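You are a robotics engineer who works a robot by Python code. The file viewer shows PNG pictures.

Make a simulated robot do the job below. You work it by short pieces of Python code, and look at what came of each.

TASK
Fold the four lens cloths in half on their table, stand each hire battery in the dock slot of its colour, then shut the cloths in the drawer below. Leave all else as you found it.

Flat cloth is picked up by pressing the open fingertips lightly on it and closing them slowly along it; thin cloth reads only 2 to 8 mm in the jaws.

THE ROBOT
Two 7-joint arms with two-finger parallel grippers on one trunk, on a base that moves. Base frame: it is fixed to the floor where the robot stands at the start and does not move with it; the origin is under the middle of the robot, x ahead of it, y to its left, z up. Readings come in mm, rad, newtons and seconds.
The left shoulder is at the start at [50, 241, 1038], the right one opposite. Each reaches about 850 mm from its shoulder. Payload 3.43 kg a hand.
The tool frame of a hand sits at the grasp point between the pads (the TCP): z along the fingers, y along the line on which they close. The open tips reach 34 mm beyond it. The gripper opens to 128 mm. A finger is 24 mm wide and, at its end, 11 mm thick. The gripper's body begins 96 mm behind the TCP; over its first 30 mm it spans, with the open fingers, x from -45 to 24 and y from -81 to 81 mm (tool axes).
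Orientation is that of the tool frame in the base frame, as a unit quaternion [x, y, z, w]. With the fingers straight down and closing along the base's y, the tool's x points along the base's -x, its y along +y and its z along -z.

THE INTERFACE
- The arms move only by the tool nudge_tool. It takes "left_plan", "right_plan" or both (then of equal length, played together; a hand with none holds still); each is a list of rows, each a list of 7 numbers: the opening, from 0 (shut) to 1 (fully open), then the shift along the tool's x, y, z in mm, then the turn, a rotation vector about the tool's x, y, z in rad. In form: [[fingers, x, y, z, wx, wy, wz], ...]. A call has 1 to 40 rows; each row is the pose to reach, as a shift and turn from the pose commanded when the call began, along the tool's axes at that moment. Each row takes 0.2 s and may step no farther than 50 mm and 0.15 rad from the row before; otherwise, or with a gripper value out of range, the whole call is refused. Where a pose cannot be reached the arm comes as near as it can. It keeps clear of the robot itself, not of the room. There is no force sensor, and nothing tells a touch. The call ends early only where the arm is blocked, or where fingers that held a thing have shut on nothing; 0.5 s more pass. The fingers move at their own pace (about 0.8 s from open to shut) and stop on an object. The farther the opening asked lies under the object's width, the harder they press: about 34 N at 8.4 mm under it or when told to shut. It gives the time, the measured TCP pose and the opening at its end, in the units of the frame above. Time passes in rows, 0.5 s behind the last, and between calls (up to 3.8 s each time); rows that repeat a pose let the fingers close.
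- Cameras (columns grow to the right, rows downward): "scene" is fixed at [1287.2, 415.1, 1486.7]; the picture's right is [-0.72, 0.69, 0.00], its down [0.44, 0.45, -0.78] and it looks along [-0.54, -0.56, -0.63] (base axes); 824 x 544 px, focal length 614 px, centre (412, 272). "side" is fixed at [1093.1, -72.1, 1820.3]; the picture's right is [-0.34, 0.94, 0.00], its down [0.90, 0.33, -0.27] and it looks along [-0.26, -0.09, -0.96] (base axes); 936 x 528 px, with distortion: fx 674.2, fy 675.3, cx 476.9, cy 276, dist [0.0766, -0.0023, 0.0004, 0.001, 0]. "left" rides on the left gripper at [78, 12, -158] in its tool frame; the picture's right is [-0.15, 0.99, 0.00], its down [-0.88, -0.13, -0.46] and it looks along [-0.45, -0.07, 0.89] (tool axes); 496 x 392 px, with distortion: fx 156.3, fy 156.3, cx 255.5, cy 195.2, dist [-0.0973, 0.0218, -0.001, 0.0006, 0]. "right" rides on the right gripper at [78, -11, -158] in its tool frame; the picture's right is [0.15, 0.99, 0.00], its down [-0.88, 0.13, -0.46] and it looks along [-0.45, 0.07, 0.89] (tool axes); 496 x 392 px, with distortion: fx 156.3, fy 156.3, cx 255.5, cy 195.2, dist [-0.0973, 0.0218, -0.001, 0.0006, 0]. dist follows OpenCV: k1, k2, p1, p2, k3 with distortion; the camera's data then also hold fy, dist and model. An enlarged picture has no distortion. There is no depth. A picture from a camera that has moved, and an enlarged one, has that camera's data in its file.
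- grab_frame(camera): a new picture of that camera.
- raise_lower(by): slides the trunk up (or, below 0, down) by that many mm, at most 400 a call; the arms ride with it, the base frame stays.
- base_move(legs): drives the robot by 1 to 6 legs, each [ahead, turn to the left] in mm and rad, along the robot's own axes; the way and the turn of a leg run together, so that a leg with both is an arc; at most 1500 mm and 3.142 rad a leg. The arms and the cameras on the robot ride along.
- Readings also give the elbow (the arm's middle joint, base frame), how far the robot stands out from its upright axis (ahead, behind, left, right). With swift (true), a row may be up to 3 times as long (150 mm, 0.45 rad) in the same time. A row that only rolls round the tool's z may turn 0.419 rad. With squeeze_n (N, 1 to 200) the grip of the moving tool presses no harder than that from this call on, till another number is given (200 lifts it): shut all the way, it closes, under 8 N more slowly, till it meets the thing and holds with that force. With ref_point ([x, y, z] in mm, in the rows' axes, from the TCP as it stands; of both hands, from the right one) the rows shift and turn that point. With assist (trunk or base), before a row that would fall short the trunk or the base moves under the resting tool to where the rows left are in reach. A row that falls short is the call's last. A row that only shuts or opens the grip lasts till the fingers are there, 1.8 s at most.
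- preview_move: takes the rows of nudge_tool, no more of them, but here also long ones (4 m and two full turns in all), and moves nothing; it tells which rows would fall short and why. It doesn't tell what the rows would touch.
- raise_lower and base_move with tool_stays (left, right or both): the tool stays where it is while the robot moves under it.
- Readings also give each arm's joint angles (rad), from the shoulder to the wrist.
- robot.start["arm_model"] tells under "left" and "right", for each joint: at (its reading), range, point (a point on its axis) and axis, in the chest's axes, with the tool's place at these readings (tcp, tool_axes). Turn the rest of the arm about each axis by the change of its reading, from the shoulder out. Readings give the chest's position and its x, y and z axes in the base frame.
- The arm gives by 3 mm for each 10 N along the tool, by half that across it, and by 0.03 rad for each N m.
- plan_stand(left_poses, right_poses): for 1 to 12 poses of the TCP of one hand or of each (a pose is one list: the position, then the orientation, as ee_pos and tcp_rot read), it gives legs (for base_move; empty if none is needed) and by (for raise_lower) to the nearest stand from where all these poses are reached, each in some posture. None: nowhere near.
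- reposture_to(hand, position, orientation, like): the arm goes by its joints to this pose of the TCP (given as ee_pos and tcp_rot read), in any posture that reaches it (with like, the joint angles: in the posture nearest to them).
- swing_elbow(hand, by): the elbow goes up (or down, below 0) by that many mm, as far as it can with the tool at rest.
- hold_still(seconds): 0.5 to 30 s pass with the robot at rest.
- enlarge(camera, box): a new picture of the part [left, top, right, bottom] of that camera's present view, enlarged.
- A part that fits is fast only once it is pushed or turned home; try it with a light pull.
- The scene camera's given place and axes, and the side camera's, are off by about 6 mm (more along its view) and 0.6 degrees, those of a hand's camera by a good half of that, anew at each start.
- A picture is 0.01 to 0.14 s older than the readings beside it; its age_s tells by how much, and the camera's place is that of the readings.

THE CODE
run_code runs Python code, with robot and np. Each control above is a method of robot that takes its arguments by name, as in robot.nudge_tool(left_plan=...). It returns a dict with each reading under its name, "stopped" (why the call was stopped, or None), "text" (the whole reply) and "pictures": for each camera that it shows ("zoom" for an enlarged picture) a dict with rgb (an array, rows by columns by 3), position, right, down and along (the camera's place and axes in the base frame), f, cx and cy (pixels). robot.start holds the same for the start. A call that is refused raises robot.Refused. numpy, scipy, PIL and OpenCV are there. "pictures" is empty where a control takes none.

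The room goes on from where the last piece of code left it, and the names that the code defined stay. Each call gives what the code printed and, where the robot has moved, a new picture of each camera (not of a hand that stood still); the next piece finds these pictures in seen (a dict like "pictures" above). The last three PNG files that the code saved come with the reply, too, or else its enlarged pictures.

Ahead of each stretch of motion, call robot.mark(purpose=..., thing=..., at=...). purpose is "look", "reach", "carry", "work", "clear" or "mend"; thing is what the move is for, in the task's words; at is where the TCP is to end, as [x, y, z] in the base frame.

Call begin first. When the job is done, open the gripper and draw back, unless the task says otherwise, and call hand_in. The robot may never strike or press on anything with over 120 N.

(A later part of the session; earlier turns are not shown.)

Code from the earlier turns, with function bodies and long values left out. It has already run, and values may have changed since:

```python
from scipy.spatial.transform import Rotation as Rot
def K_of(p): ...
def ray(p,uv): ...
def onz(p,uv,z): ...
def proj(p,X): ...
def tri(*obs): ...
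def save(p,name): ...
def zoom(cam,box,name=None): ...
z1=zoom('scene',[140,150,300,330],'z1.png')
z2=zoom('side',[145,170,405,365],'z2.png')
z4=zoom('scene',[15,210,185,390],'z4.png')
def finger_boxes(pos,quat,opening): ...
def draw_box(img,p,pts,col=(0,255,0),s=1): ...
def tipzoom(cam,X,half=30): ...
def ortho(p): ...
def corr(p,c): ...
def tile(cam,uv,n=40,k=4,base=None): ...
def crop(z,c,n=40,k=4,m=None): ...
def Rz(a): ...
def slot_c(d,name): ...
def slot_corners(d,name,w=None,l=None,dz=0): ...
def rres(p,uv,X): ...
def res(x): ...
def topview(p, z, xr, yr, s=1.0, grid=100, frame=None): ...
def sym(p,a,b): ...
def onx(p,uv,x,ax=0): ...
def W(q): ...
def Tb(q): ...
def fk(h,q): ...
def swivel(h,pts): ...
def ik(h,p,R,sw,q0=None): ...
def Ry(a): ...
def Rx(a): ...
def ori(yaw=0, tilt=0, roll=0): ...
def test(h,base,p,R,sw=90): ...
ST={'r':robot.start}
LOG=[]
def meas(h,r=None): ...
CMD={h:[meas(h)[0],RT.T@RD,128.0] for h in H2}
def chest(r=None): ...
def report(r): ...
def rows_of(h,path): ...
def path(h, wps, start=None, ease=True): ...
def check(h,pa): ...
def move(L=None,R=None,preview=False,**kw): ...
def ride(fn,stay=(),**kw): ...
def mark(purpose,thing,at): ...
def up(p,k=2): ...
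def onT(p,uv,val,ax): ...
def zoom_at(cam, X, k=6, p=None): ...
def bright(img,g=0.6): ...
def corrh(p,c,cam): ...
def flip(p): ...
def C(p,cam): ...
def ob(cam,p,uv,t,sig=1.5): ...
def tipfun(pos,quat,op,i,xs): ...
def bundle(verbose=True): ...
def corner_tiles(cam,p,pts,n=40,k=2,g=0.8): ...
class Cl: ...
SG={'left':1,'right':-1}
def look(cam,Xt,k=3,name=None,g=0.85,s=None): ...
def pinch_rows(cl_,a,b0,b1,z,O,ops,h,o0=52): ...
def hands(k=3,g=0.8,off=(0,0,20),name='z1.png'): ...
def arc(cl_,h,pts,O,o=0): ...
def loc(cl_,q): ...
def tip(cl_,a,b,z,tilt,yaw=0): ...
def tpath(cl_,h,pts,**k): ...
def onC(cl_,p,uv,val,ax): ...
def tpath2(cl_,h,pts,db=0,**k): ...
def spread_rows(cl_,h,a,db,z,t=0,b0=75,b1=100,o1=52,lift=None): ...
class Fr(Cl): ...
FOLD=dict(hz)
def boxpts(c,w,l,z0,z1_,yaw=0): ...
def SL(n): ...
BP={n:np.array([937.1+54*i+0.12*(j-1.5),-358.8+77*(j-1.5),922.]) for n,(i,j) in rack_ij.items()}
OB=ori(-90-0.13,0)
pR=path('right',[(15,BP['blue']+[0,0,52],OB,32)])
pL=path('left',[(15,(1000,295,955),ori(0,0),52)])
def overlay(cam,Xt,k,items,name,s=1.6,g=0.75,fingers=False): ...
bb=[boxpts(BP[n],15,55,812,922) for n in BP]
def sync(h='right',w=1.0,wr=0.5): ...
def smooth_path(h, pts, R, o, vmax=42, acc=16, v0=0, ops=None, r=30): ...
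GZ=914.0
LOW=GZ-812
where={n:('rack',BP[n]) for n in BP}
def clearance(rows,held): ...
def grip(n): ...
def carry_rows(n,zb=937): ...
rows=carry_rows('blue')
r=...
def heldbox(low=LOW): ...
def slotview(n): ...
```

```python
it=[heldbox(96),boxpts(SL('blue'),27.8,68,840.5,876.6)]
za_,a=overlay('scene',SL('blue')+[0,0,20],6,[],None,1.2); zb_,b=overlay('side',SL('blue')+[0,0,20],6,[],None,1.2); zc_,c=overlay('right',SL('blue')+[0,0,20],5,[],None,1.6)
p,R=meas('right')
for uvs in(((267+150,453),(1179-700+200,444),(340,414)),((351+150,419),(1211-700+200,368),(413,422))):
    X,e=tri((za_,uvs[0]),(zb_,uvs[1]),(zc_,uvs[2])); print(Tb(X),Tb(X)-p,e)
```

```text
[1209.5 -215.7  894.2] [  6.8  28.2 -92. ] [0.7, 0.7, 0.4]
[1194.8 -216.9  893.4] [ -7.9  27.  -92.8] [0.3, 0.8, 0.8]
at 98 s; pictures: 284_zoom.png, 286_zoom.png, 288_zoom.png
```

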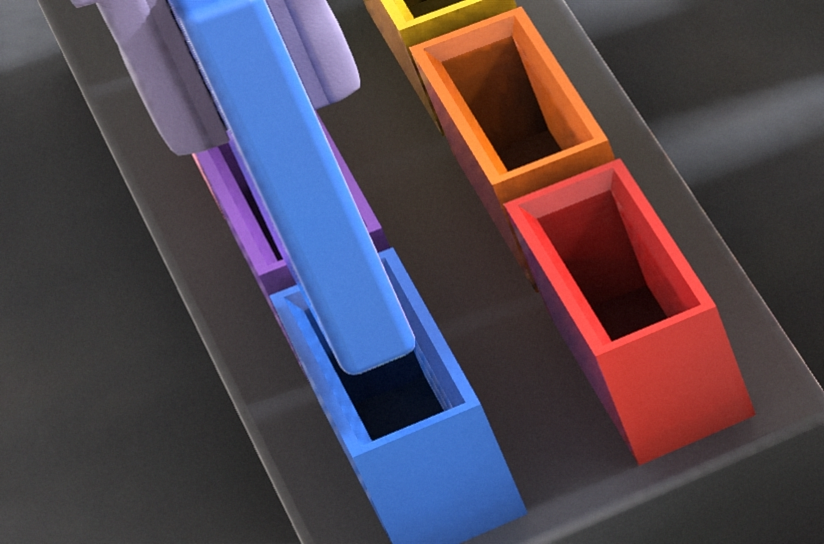

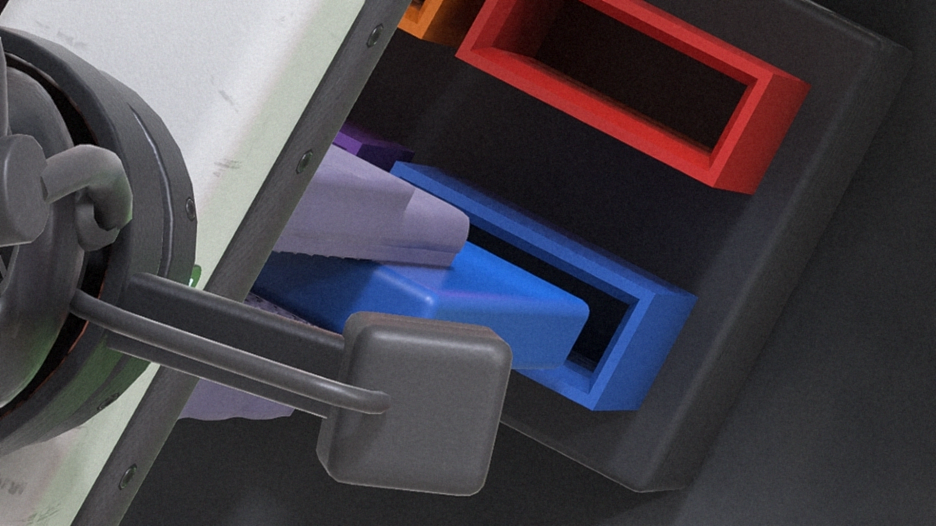

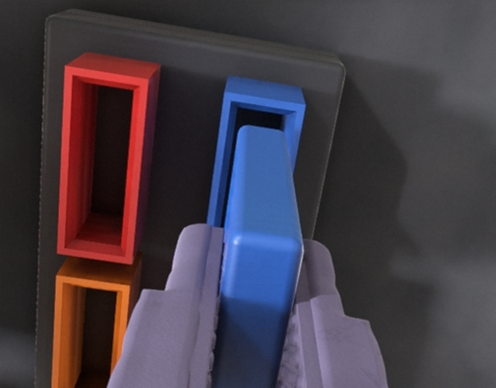

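```python
LOW=93.5
def insert(n,z=932.6):
    s_=SL(n); sync(wr=0.3); z0=CMD['right'][0][2]
    rows=path('right',[(2,[s_[0],s_[1],min(z0-4,971)],OB,0),(5,[s_[0],s_[1],z],OB,0)])
    return move(R=rows)
r=insert('blue')
slotview('blue')
```

```text
L [1001.   296.3  954.4] d [ 1.   1.3 -0.6] rot err mrad [2. 8. 4.] open 52.2 elbow [ 836.  546. 1180.] sw 90
R [1201.2 -244.8  935.5] d [-0.7  0.1  2.9] rot err mrad [ 0.  3. -3.] open 15.7 elbow [ 941. -394. 1193.] sw 98
t 100.0 chest [ 660.5   17.8 1171.6] hd -7.42 out [640.0, 280.0, 610.0, 440.0]
at 100 s; pictures: scene, right, side, z1.png, z2.png
```

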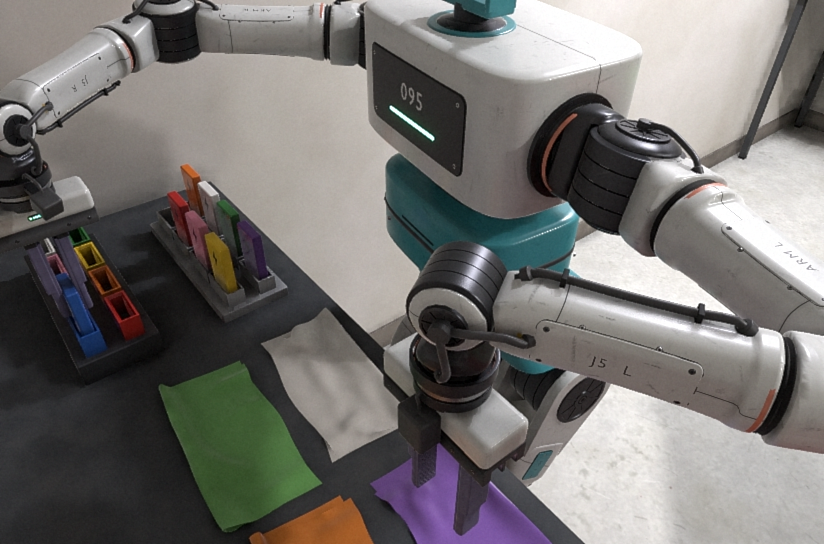

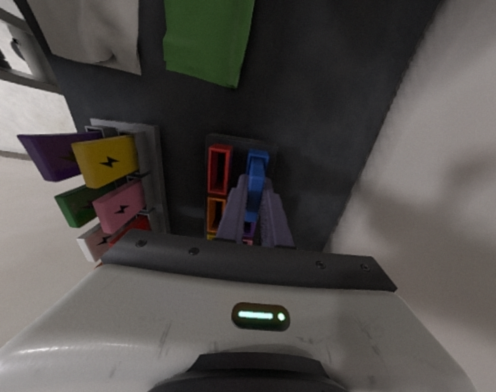

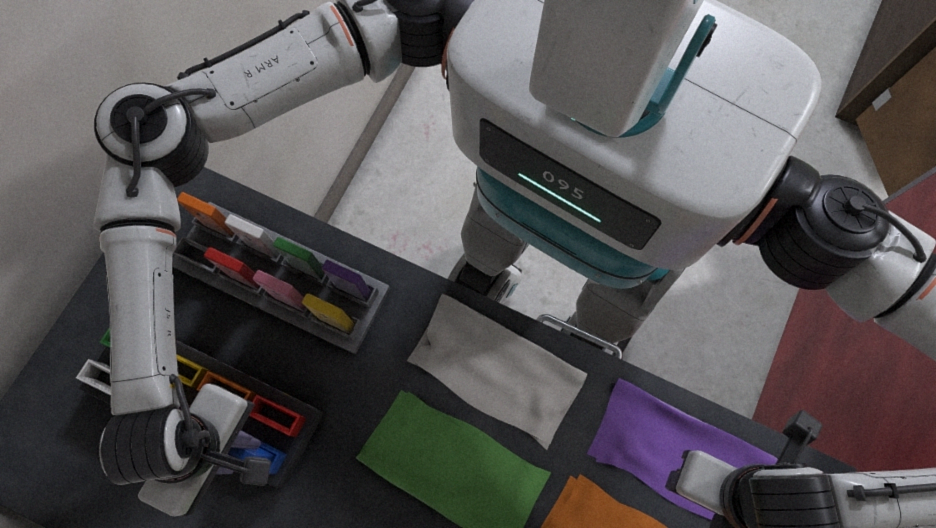

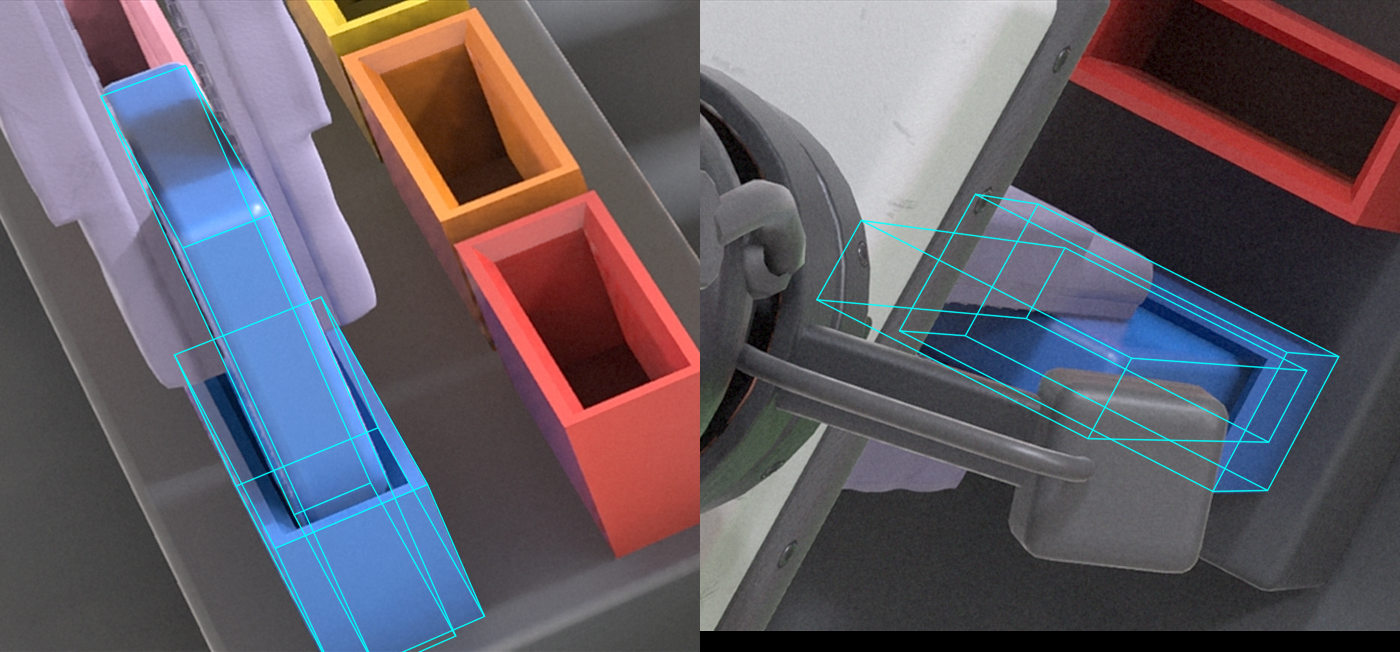

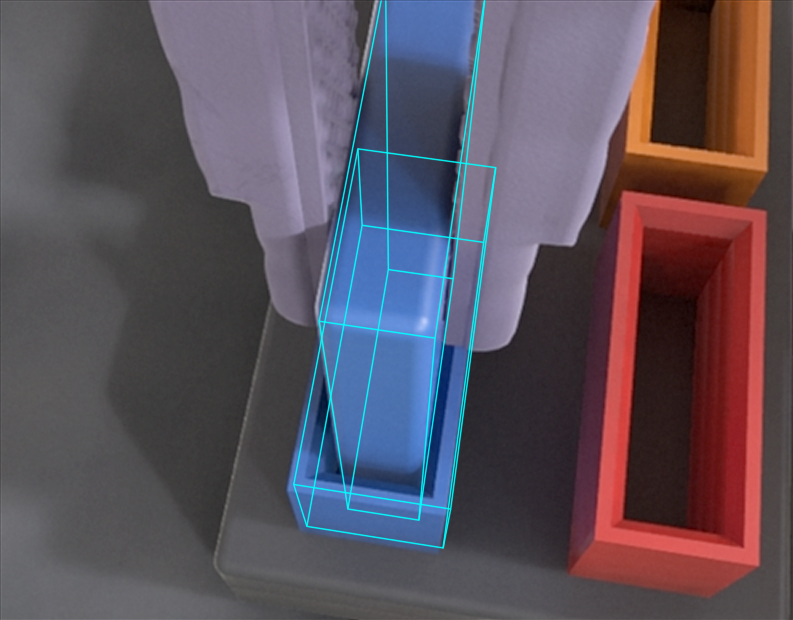

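```python
z1c,z2c=C(z1,'scene'),C(z2,'side')
print('rack sleeve foot',Tb(tri((z1c,(491,455)),(z2c,(697,409)))[0]),'rack base corner',Tb(tri((z1c,(618,417)),(z2c,(770,312)))[0]), 'sleeve foot z',onT(z1c,[(491,455),(442,476)],BP['yellow'][1]+34,1))
print('dock sleeve foot',onT(C(z4,'scene'),[(438,371),(380,395),(324,421),(262,446)],SL('red')[1]+34,1))
LOW=94.5
def release_to(n,nxt):
    where[n]=('dock',np.array([*SL(n)[:2],944.5]))
    p=CMD['right'][0]; mark('clear',n+' hire battery',[p[0],p[1],992])
    rows=[(p+[0,0,1.5],OB,32),(p+[0,0,1.5],OB,32),(p+[0,0,1.5],OB,32)]
    if nxt is None: return rows
    b=BP[nxt]; sv=CMD['right'][0].copy(); CMD['right'][0]=rows[-1][0]
    rows+=smooth_path('right',[[p[0],p[1],998],[b[0],b[1],990],[b[0],b[1],968]],OB,32,r=[22,20]); CMD['right'][0]=sv
    return rows
def next_battery(n,nxt):
    rows=release_to(n,nxt); print('way back',len(rows),check('right',rows),clearance(rows[5:],None))
    mark('reach',nxt+' hire battery',[*BP[nxt][:2],GZ]); move(R=rows)
    r=grip(nxt); assert 13<r['right_opening']<18, 'grip'
    rows=carry_rows(nxt); cl_=clearance(rows,nxt); print('carry',len(rows),check('right',rows),cl_); assert cl_[0]>7
    mark('carry',nxt+' hire battery',[*SL(nxt)[:2],935]); r=move(R=rows); assert not r['stopped']
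    slotview(nxt)
_rep=report
def report(r):
    ST['r']=r; LOG.append(r)
    if r['stopped']: print('STOPPED:',r['stopped'])
    for h in ACTIVE:
        p,R=meas(h); e=Rot.from_matrix(CMD[h][1].T@R).as_rotvec()
        print(h[0].upper(),p,'d',p-CMD[h][0],'rot',(e*1000).round(0),'open',r[h+'_opening'],'elbow',Tb(r[h+'_elbow']).round(0),'t',r['time_s'])
    if len(ACTIVE)>1:
        c,Rc=chest(); print('chest',c,'hd',round(np.degrees(np.arctan2(Rc[1,0],Rc[0,0])),2),'out',r['stands out'])
ACTIVE=['right']
next_battery('blue','pink')
```

```text
rack sleeve foot [ 976.5 -210.9  817.6] rack base corner [ 907.5 -200.1  815. ] sleeve foot z [[ 978.  -209.3  819.3]
 [1006.  -209.3  819.8]]
dock sleeve foot [[1135.  -210.8  841. ]
 [1162.6 -210.8  841.7]
 [1188.8 -210.8  840.8]
 [1216.4 -210.8  841.9]]
way back 13 (np.float64(41.9), 0.0) (np.float64(0.0), 'blue', array([1193., -248.,  965.]))
R [ 990.8 -320.9  968.5] d [-0.4 -0.6  0.5] rot [ 0.  3. -3.] open 31.6 elbow [ 769. -524. 1198.] t 102.9
R [ 991.4 -320.4  913.7] d [ 0.2 -0.1 -0.3] rot [ 0.  3. -0.] open 15.7 elbow [ 772. -525. 1181.] t 104.9
carry 13 (np.float64(39.0), 0) (np.float64(13.6), 'red', array([1005., -332., 1025.]))
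R [1201.8 -399.3  979. ] d [ 0.4 -0.8 -0.1] rot [ 0.  3. -3.] open 15.7 elbow [ 904. -440. 1203.] t 107.9
at 108 s; pictures: scene, right, side, z1.png, z2.png
```

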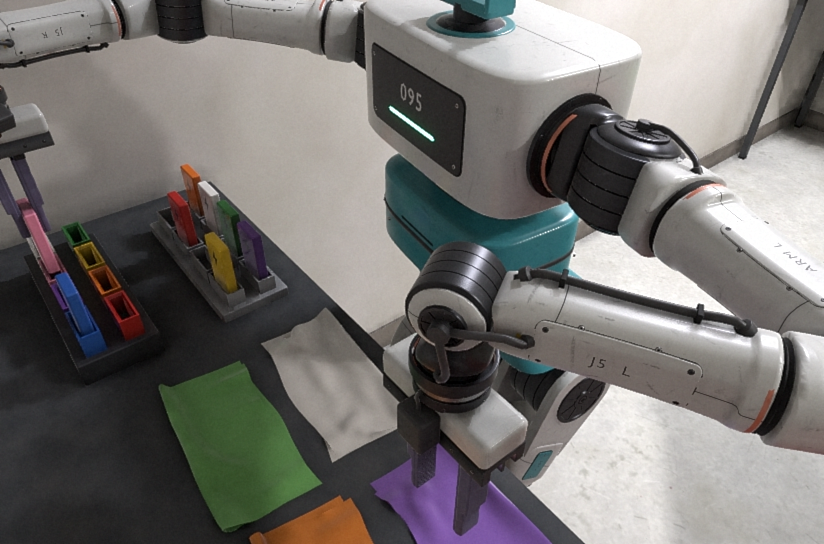

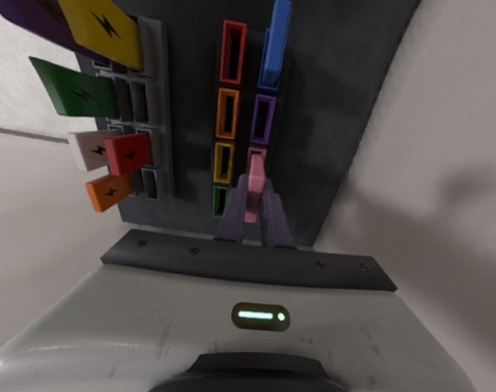

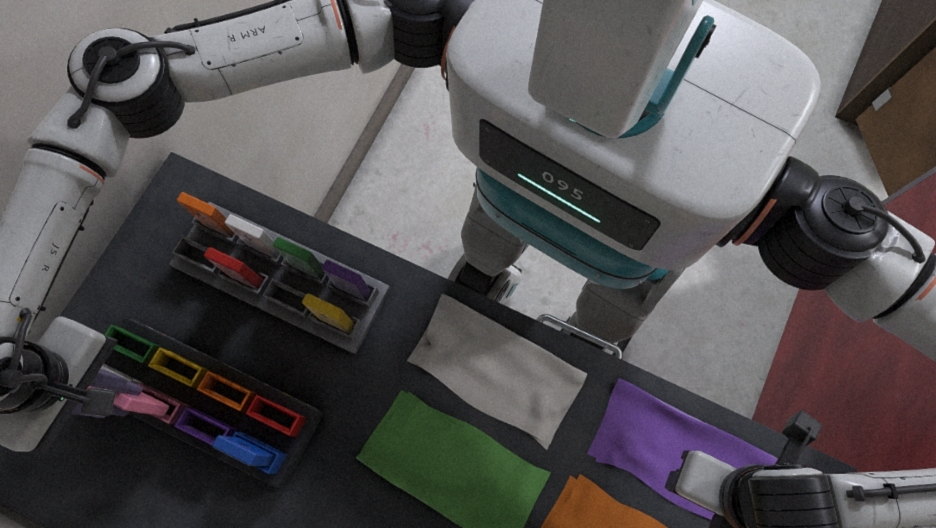

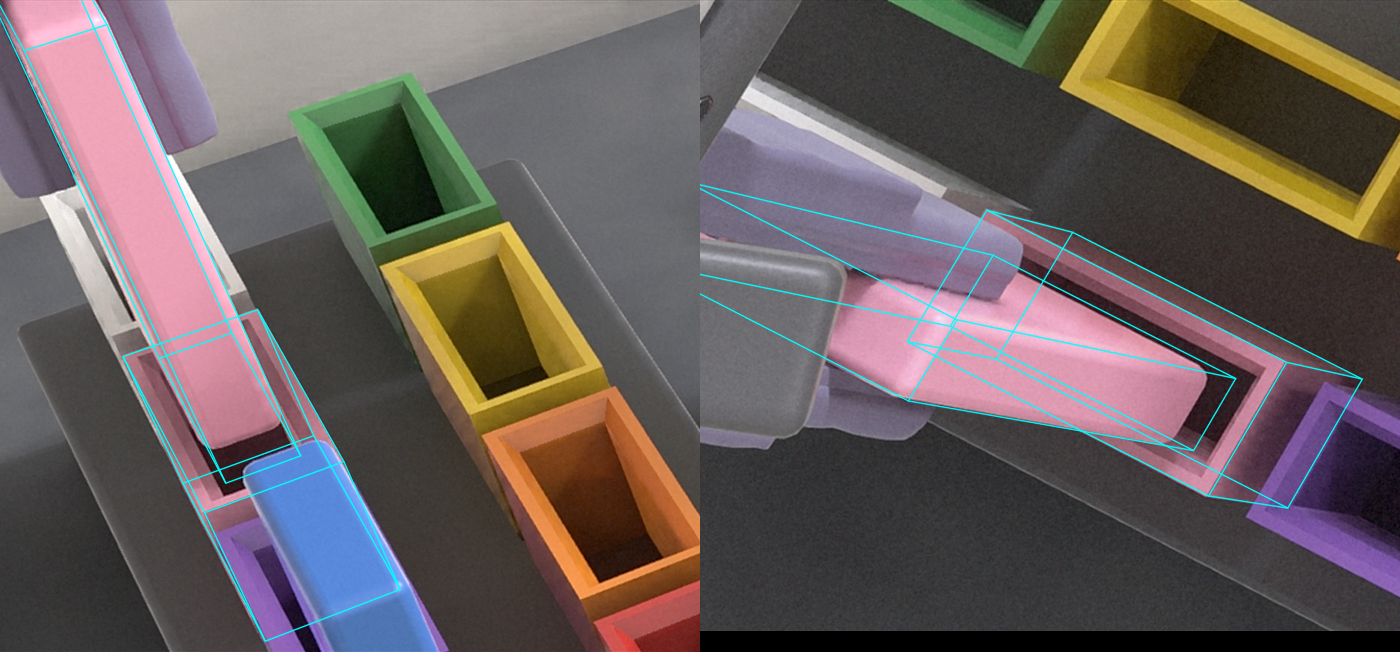

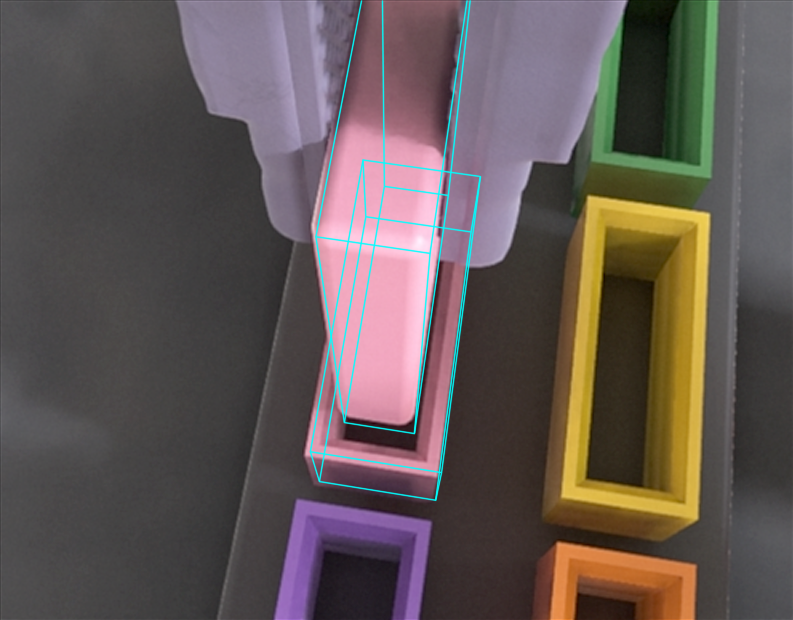

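```python
def heldbox(low=94.5):
    p,R=meas('right'); loc_=np.array([[x,y,z] for z in(-8,low) for x,y in((-27.5,-7.5),(27.5,-7.5),(27.5,7.5),(-27.5,7.5))]); return W(p+loc_@R.T)
r=insert('pink',934.2)
def release(n):
    where[n]=('dock',np.array([*SL(n)[:2],944.5]))
    p=CMD['right'][0].copy(); mark('clear',n+' hire battery',p+[0,0,1])
    move(R=[(p+[0,0,1],OB,32)])
def fetch(n):
    p=CMD['right'][0].copy(); b=BP[n]
    rows=smooth_path('right',[[p[0],p[1],1000],[b[0],b[1],992],[b[0],b[1],GZ]],OB,32,r=[20,30]); cl_=clearance(rows,None); print('fetch',n,len(rows),check('right',rows),cl_); assert cl_[0]>6
    rows+=[rows[-1],(rows[-1][0],OB,0)]
    mark('reach',n+' hire battery',[b[0],b[1],GZ]); r=move(R=rows); assert 13<r['right_opening']<18 and not r['stopped'],'grip'
def place(n,zb=937):
    p,_=meas('right'); off=p[1]-BP[n][1]; dz=p[2]-913.7; sync(w=.7,wr=0.2)
    s_=SL(n)+[0,off,0]; b=CMD['right'][0].copy(); zc=zb+LOW
    pts=[[b[0],b[1],zc]]
    if abs(s_[1]-b[1])>20: pts.append([1085,s_[1],zc] if s_[0]>1180 else [1075,s_[1],zc])
    pts+=[[s_[0],s_[1],zc],[s_[0],s_[1],976]]
    rows=smooth_path('right',pts,OB,0,r=[22]+[45]*(len(pts)-3)+[36])
    rows+=[(np.array([s_[0],s_[1],zq]),OB,0) for zq in(970,960,949,940,935.5+dz,934.2+dz)]
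    cl_=clearance(rows,n); print('place',n,len(rows),check('right',rows),cl_); assert cl_[0]>7
    mark('carry',n+' hire battery',rows[-1][0]); r=move(R=rows); assert not r['stopped']
    assert abs(meas('right')[0][2]-935.5-dz)<1.5,'not home'
assert abs(meas('right')[0][2]-935.5)<1.5
release('pink'); fetch('white'); place('white')
slotview('white')
```

```text
R [1200.8 -398.4  935.6] d [-0.6  0.1  1.4] rot [ 0.  3. -0.] open 15.7 elbow [ 903. -442. 1187.] t 109.5
R [1200.7 -398.3  934.4] d [-0.7  0.3 -0.8] rot [ 0.  3. -3.] open 31.6 elbow [ 904. -442. 1186.] t 110.3
fetch white 13 (np.float64(39.4), 0) (np.float64(5.0), 'pink', array([1196., -399.,  982.]))
Traceback (most recent call last):
  File "code57", line 26, in <module>
    release('pink'); fetch('white'); place('white')
                     ~~~~~^^^^^^^^^
  File "code57", line 11, in fetch
    rows=smooth_path('right',[[p[0],p[1],1000],[b[0],b[1],992],[b[0],b[1],GZ]],OB,32,r=[20,30]); cl_=clearance(rows,None); print('fetch',n,len(rows),check('right',rows),cl_); assert cl_[0]>6
                                                                                                                                                                                      ^^^^^^^^
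AssertionError
at 110 s; pictures: scene, right, side
```

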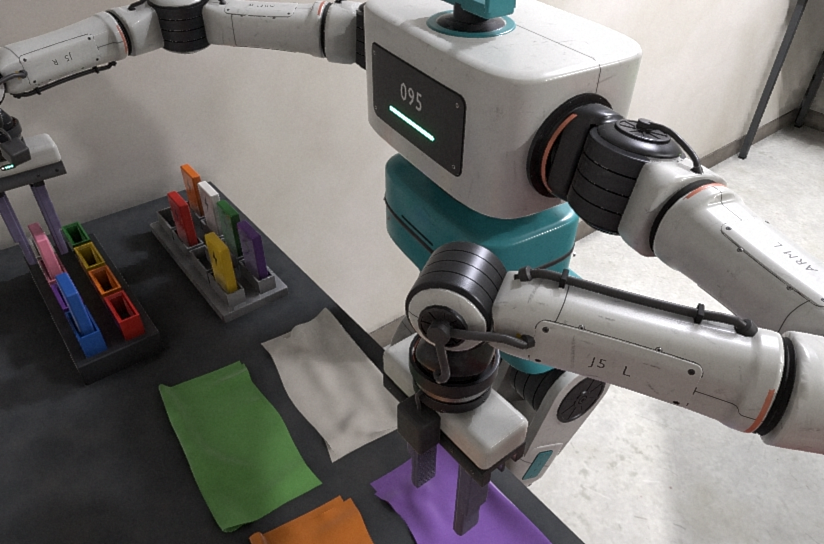

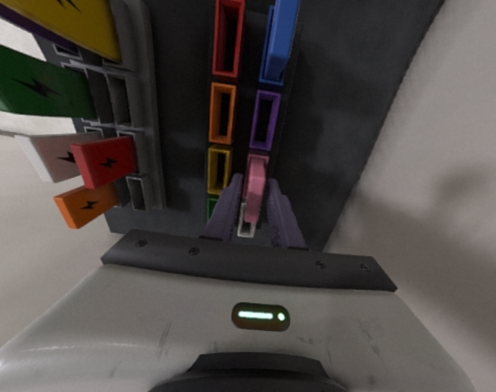

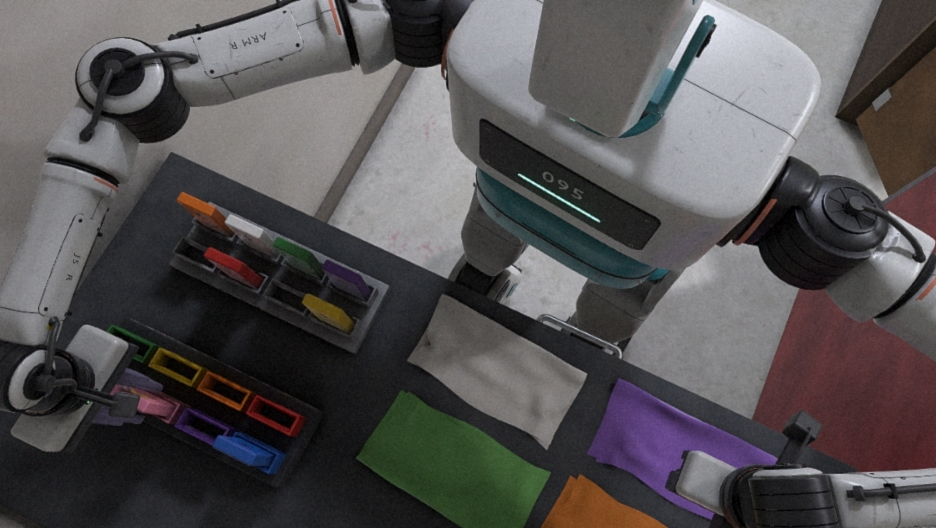

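```python
def fetch(n):
    p=CMD['right'][0].copy(); b=BP[n]
    rows=smooth_path('right',[[p[0],p[1],1012],[b[0],b[1],1000],[b[0],b[1],GZ]],OB,32,r=[20,30]); cl_=clearance(rows,None); print('fetch',n,len(rows),check('right',rows),cl_); assert cl_[0]>6
    rows+=[(rows[-1][0],OB,0)]
    mark('reach',n+' hire battery',[b[0],b[1],GZ]); r=move(R=rows); assert 13<r['right_opening']<18 and not r['stopped'],'grip'
fetch('white'); place('white')
slotview('white')
```

```text
fetch white 13 (np.float64(41.0), 0) (np.float64(7.3), 'pink', array([1200., -399.,  978.]))
R [ 936.2 -396.   914. ] d [-0.8  1.3  0. ] rot [ 1.  1. -3.] open 15.7 elbow [ 673. -539. 1172.] t 114.0
place white 20 (np.float64(39.8), 0.001) (np.float64(15.0), 'red', array([ 980., -419., 1032.]))
R [1201.2 -474.7  935.8] d [-0.  -0.6  1.3] rot [ 0.  3. -3.] open 15.7 elbow [ 903. -443. 1182.] t 118.3
at 118 s; pictures: scene, right, side, z1.png, z2.png
```

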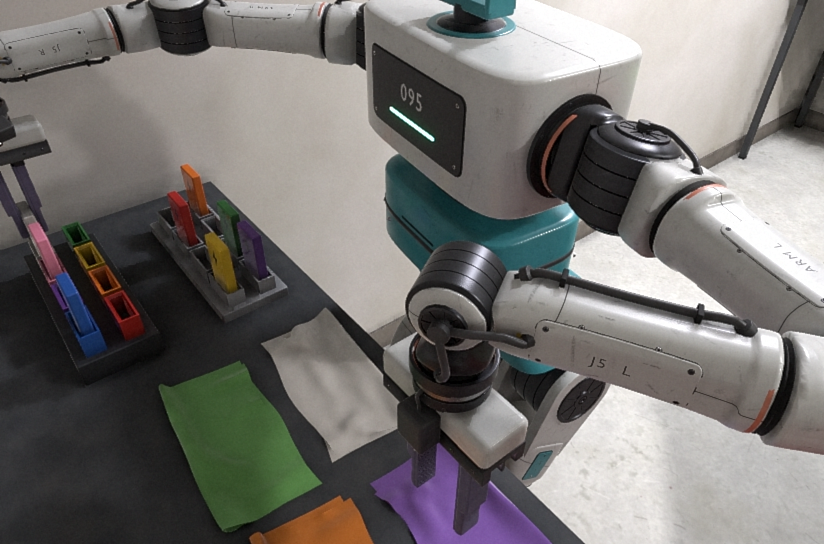

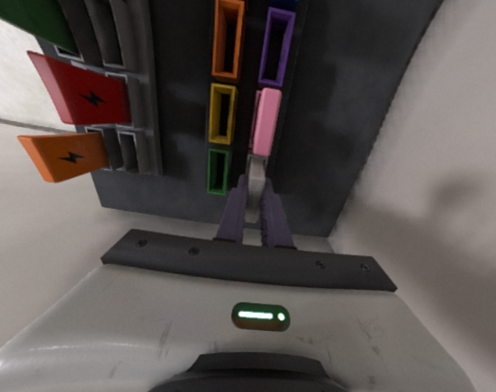

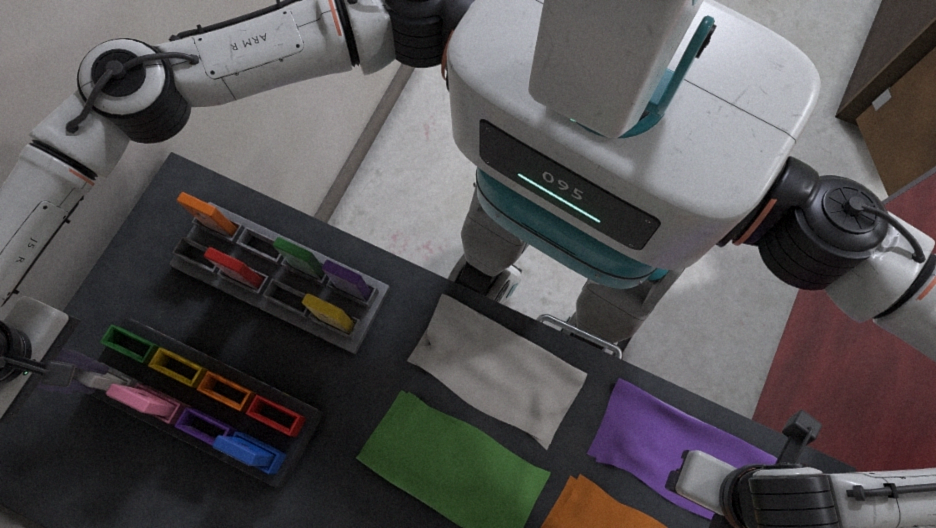

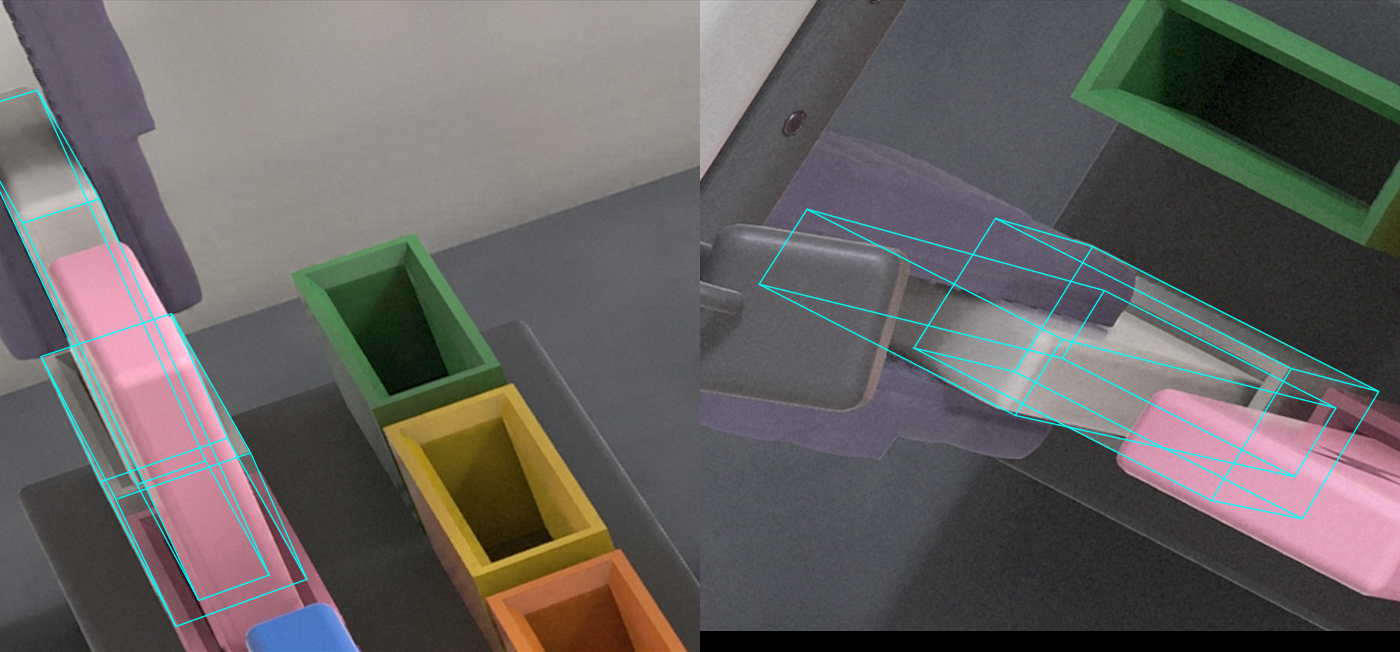

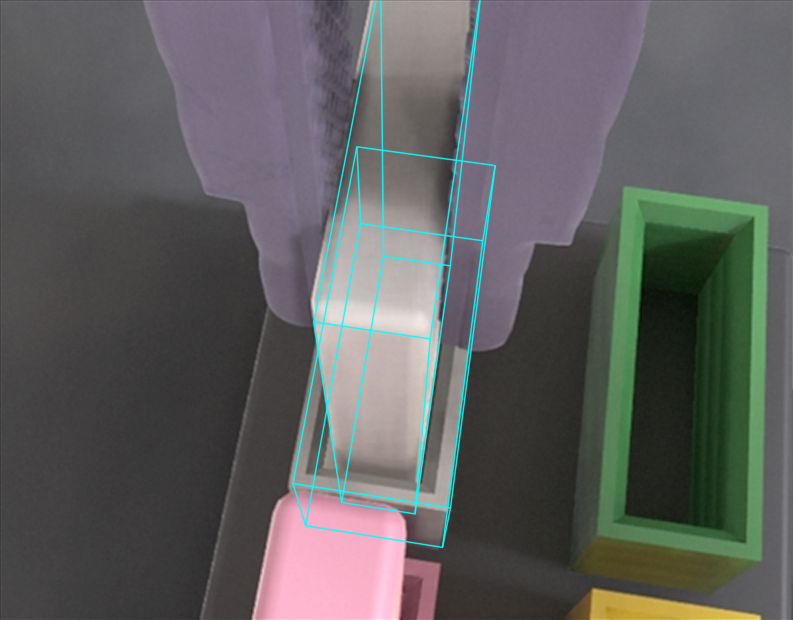

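```python
release('white'); fetch('purple'); place('purple')
release('purple'); fetch('red'); place('red',zb=936)
slotview('red')
```

```text
R [1201.2 -474.5  935.2] d [-0.  -0.4 -0.3] rot [0. 3. 5.] open 31.6 elbow [ 903. -444. 1182.] t 119.3
fetch purple 15 (np.float64(41.2), 0) (np.float64(7.5), 'white', array([1200., -473.,  979.]))
R [ 937.7 -242.8  913.7] d [ 0.4  0.5 -0.3] rot [ 1.  1. -0.] open 15.7 elbow [ 807. -511. 1189.] t 123.8
place purple 20 (np.float64(39.8), 0.0) (np.float64(15.0), 'yellow', array([ 981., -266., 1032.]))
R [1201.7 -321.9  935.5] d [ 0.1 -0.6  1.3] rot [ 0.  3. -0.] open 15.7 elbow [ 920. -424. 1184.] t 128.1
R [1201.5 -322.1  935.4] d [-0.2 -0.8  0.2] rot [0. 3. 8.] open 31.6 elbow [ 919. -426. 1184.] t 129.1
fetch red 12 (np.float64(41.1), 0) (np.float64(7.4), 'purple', array([1201., -322.,  978.]))
R [ 991.  -398.   913.9] d [-0.1 -0.7 -0.1] rot [0. 3. 5.] open 15.7 elbow [ 725. -535. 1178.] t 132.5
place red 19 (np.float64(39.4), 0.001) (np.float64(22.1), 'blue', array([1148., -246.,  934.]))
R [1148.5 -245.3  935.9] d [0.7 0.2 1.5] rot [ 3. -0. -0.] open 15.7 elbow [ 914. -431. 1191.] t 136.5
at 137 s; pictures: scene, right, side, z1.png, z2.png
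```

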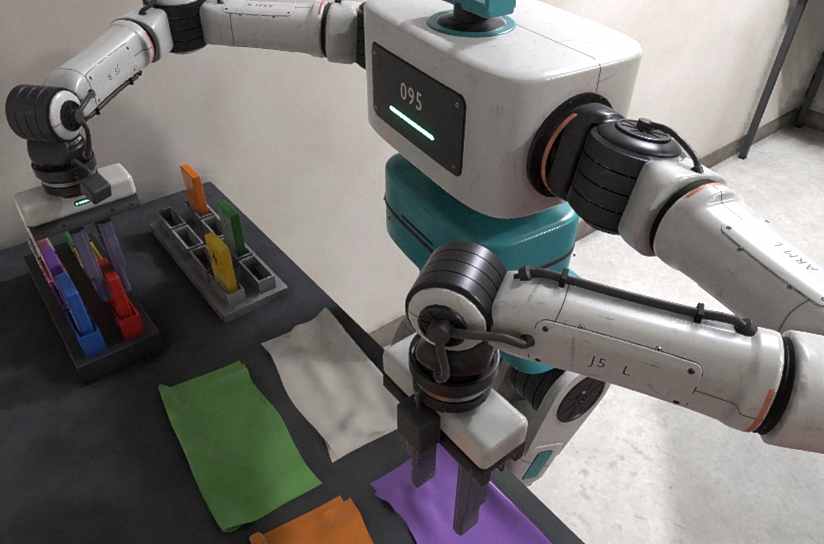

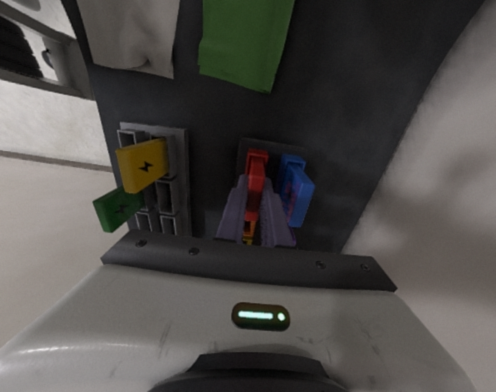

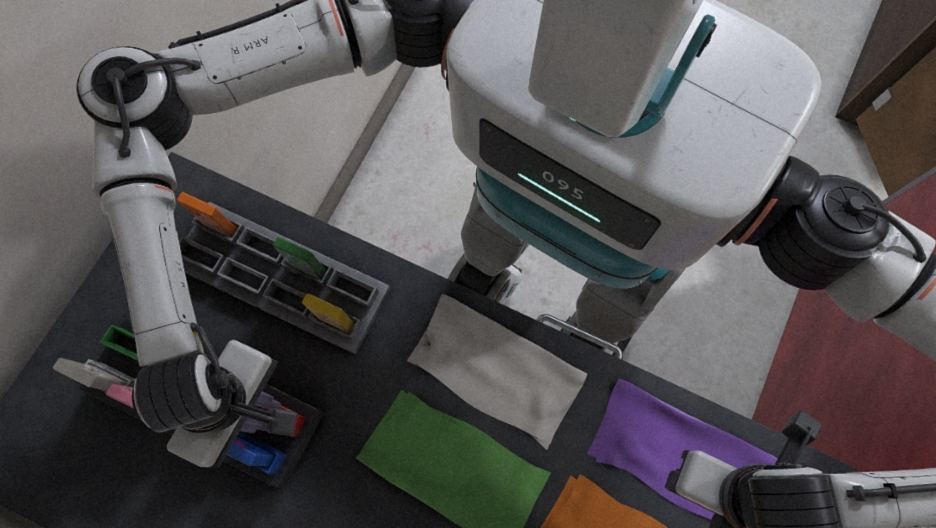

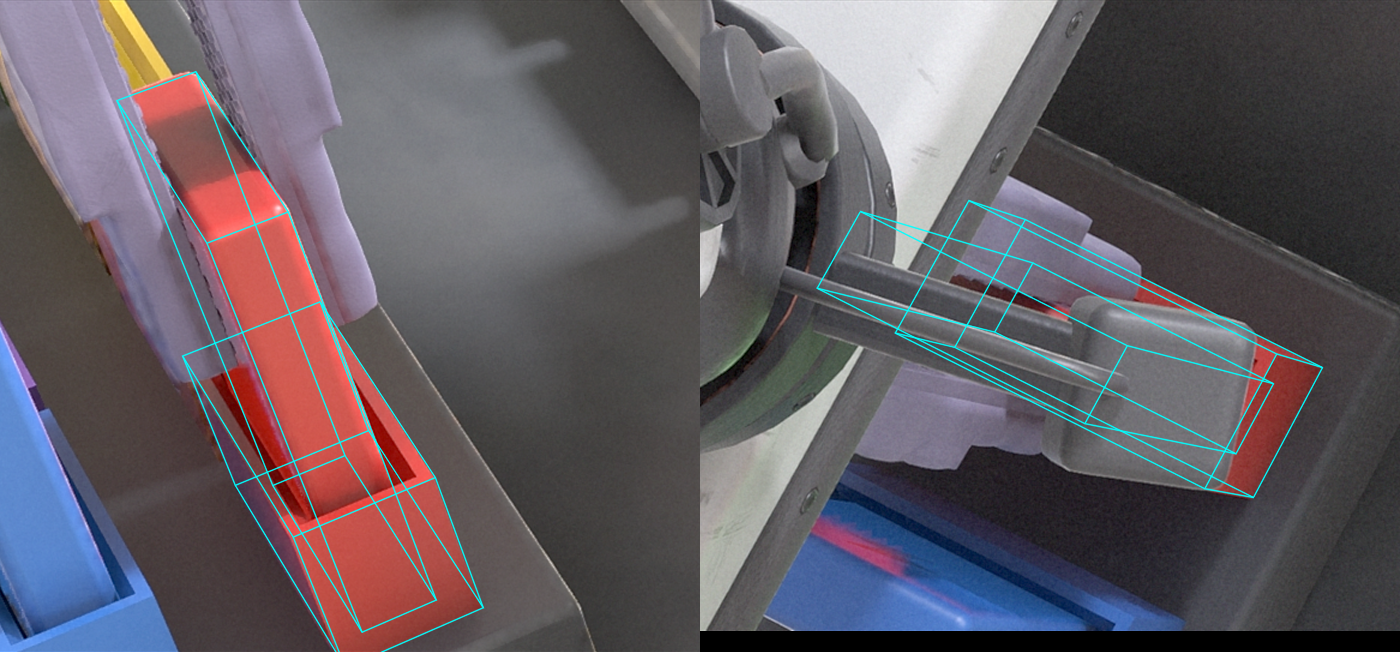

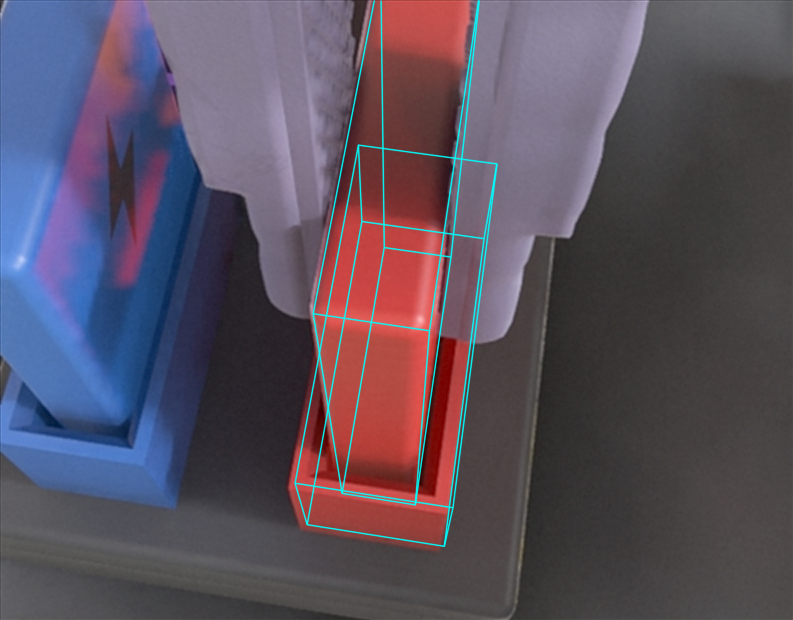

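```python
release('red'); fetch('yellow'); place('yellow',zb=912)
release('yellow'); fetch('green'); place('green',zb=912)
release('green'); fetch('orange'); place('orange',zb=912)
slotview('orange')
```

```text
R [1147.9 -246.   935.4] d [ 0.1 -0.4  0. ] rot [ 3.  3. -0.] open 31.6 elbow [ 913. -432. 1191.] t 137.4
fetch yellow 11 (np.float64(38.8), 0) (np.float64(8.2), 'red', array([1147., -246.,  974.]))
R [ 991.7 -243.6  913.7] d [ 0.4 -0.3 -0.3] rot [ 3.  3. -0.] open 15.7 elbow [ 835. -497. 1185.] t 140.6
place yellow 18 (np.float64(39.0), 0.001) (np.float64(22.1), 'pink', array([1147., -399.,  934.]))
R [1147.2 -398.9  935.7] d [-0.2 -0.2  1.5] rot [-3.  0. -0.] open 15.7 elbow [ 858. -482. 1187.] t 144.4
R [1147.1 -398.8  935.6] d [-0.2 -0.1  0.4] rot [-3.  0. -0.] open 31.6 elbow [ 858. -482. 1187.] t 145.2
fetch green 12 (np.float64(41.1), 0) (np.float64(7.4), 'yellow', array([1146., -398.,  978.]))
R [ 937.3 -319.8  914.2] d [0.2 0.5 0.2] rot [-0. -3. -0.] open 15.7 elbow [ 729. -535. 1178.] t 148.7
place green 18 (np.float64(41.7), 0.001) (np.float64(21.3), 'yellow', array([1132., -475., 1001.]))
R [1146.6 -475.3  936.1] d [-0.5 -0.6  1.4] rot [-0. -3. -0.] open 15.7 elbow [ 846. -490. 1182.] t 152.6
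R [1146.7 -475.2  936.1] d [-0.4 -0.5  0.4] rot [-0. -3. -0.] open 31.6 elbow [ 846. -490. 1182.] t 153.4
fetch orange 12 (np.float64(39.9), 0) (np.float64(7.8), 'green', array([1146., -475.,  977.]))
R [ 936.  -474.5  914.2] d [-0.9 -0.2  0.2] rot [ 1. -1. -0.] open 15.7 elbow [ 643. -537. 1169.] t 156.9
place orange 18 (np.float64(41.7), 0.0) (np.float64(21.6), 'yellow', array([1132., -322., 1001.]))
R [1148.2 -321.7  936.1] d [0.6 0.1 1.4] rot [-0. -3. -0.] open 15.7 elbow [ 883. -461. 1191.] t 160.6
at 161 s; pictures: scene, right, side, z1.png, z2.png
```

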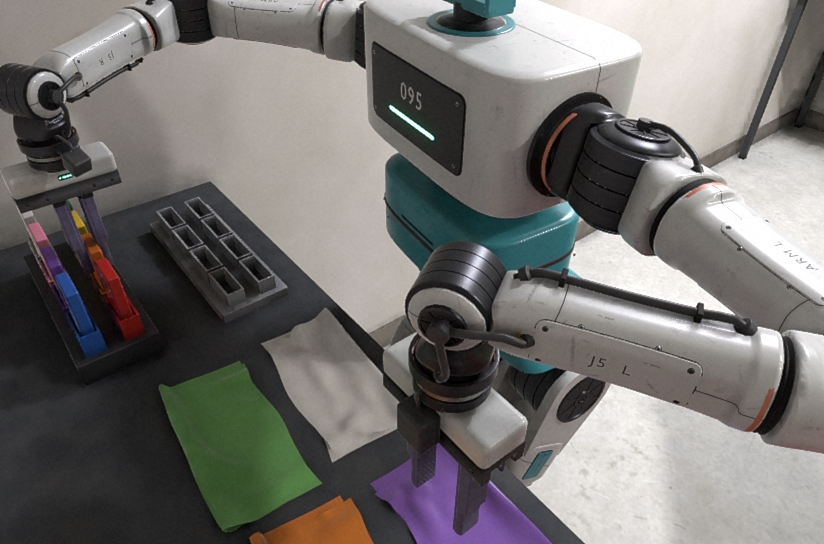

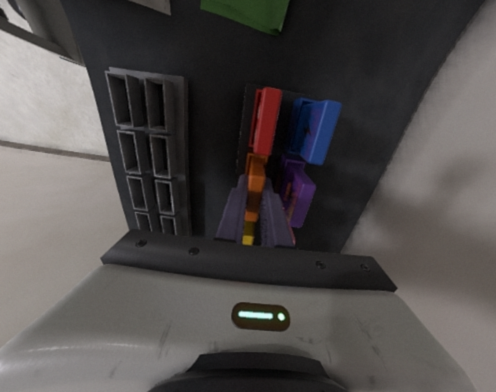

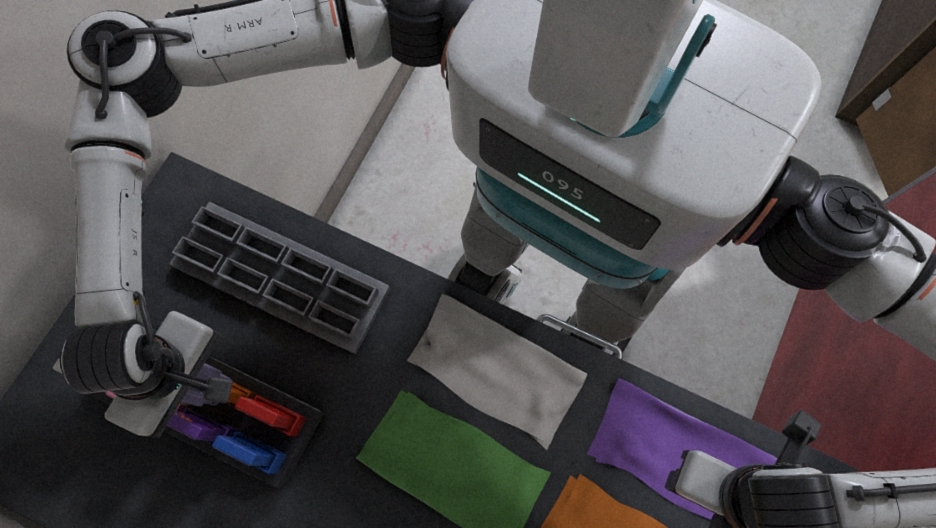

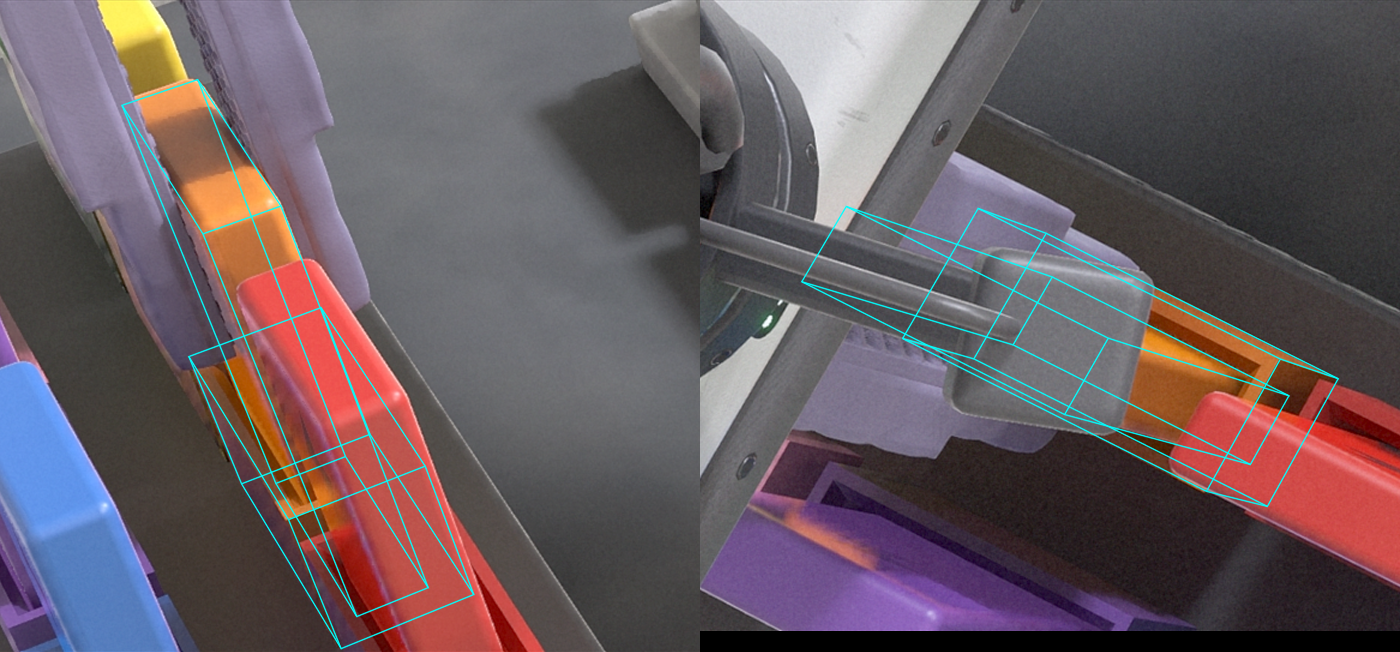

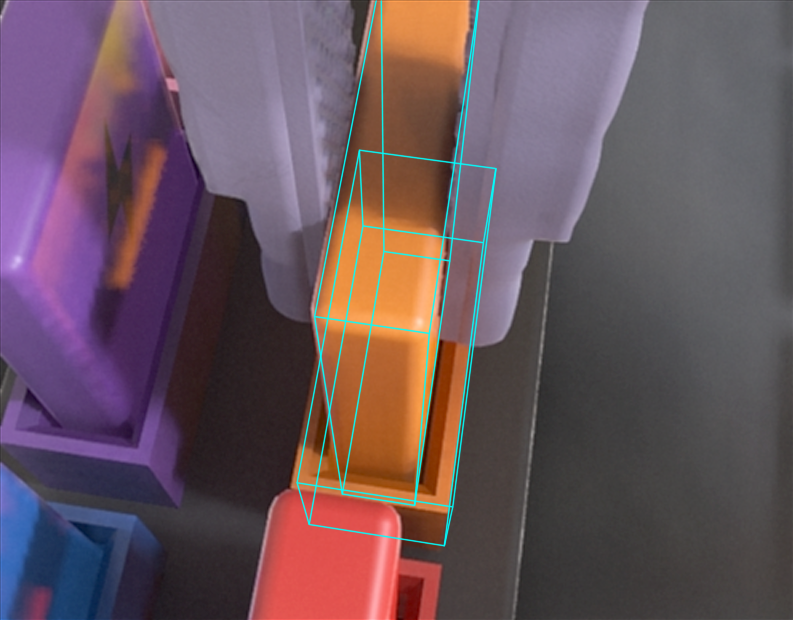

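```python
zs_=C(zoom('side',[340,275,800,528]),'side'); ls_=C(robot.grab_frame(camera='left')['pictures']['left'],'left')
lz=C(flip(zoom('left',[60,150,340,260])),'left')
a=topview(zs_,804,(850,1220),(-160,460),2.0,50,W); b=topview(C(zoom('scene',[140,290,560,544]),'scene'),804,(1000,1220),(-160,460),2.0,50,W); c=topview(FOLD['left'],804,(1000,1220),(-160,460),2.0,50,W)
save(bright(a,.7),'z1.png'); save(bright(np.vstack([b,c]),.8),'z2.png')
def wrist_d(h,base,tipp,t):
    u,v,hd,zc=base; S_=np.array([u,v,zc])+Rz(np.radians(hd))@np.array([50,SG[h]*241,0]); Wr=np.array(tipp)-270*ori(0,t)[:,2]; return np.linalg.norm(Wr-S_)
for base in[(455,60,10,1130),(455,80,8,1130),(455,100,5,1130),(455,80,8,1170),(455,45,-3,1150),(445,45,20,1150)]:
    print(base,[(t,[round(wrist_d(h,base,p,t)) for h,p in(('left',(1168,80,808)),('right',(1160,-85,808)),('left',(1172,372,808)),('right',(1165,203,808)))]) for t in(25,35,40)])
```

```text
(455, 60, 10, 1130) [(25, [638, 513, 604, 632]), (35, [604, 477, 568, 603]), (40, [589, 463, 552, 591])]
(455, 80, 8, 1130) [(25, [637, 518, 594, 628]), (35, [604, 482, 557, 599]), (40, [590, 468, 542, 587])]
(455, 100, 5, 1130) [(25, [633, 528, 580, 630]), (35, [600, 492, 543, 600]), (40, [586, 478, 528, 587])]
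(455, 80, 8, 1170) [(25, [643, 525, 600, 634]), (35, [612, 492, 566, 607]), (40, [599, 479, 552, 596])]
(455, 45, -3, 1150) [(25, [582, 573, 556, 695]), (35, [549, 539, 522, 666]), (40, [536, 525, 507, 655])]
(445, 45, 20, 1150) [(25, [684, 488, 661, 609]), (35, [650, 454, 625, 583]), (40, [636, 441, 610, 572])]
at 161 s; pictures: z1.png, z2.png
```

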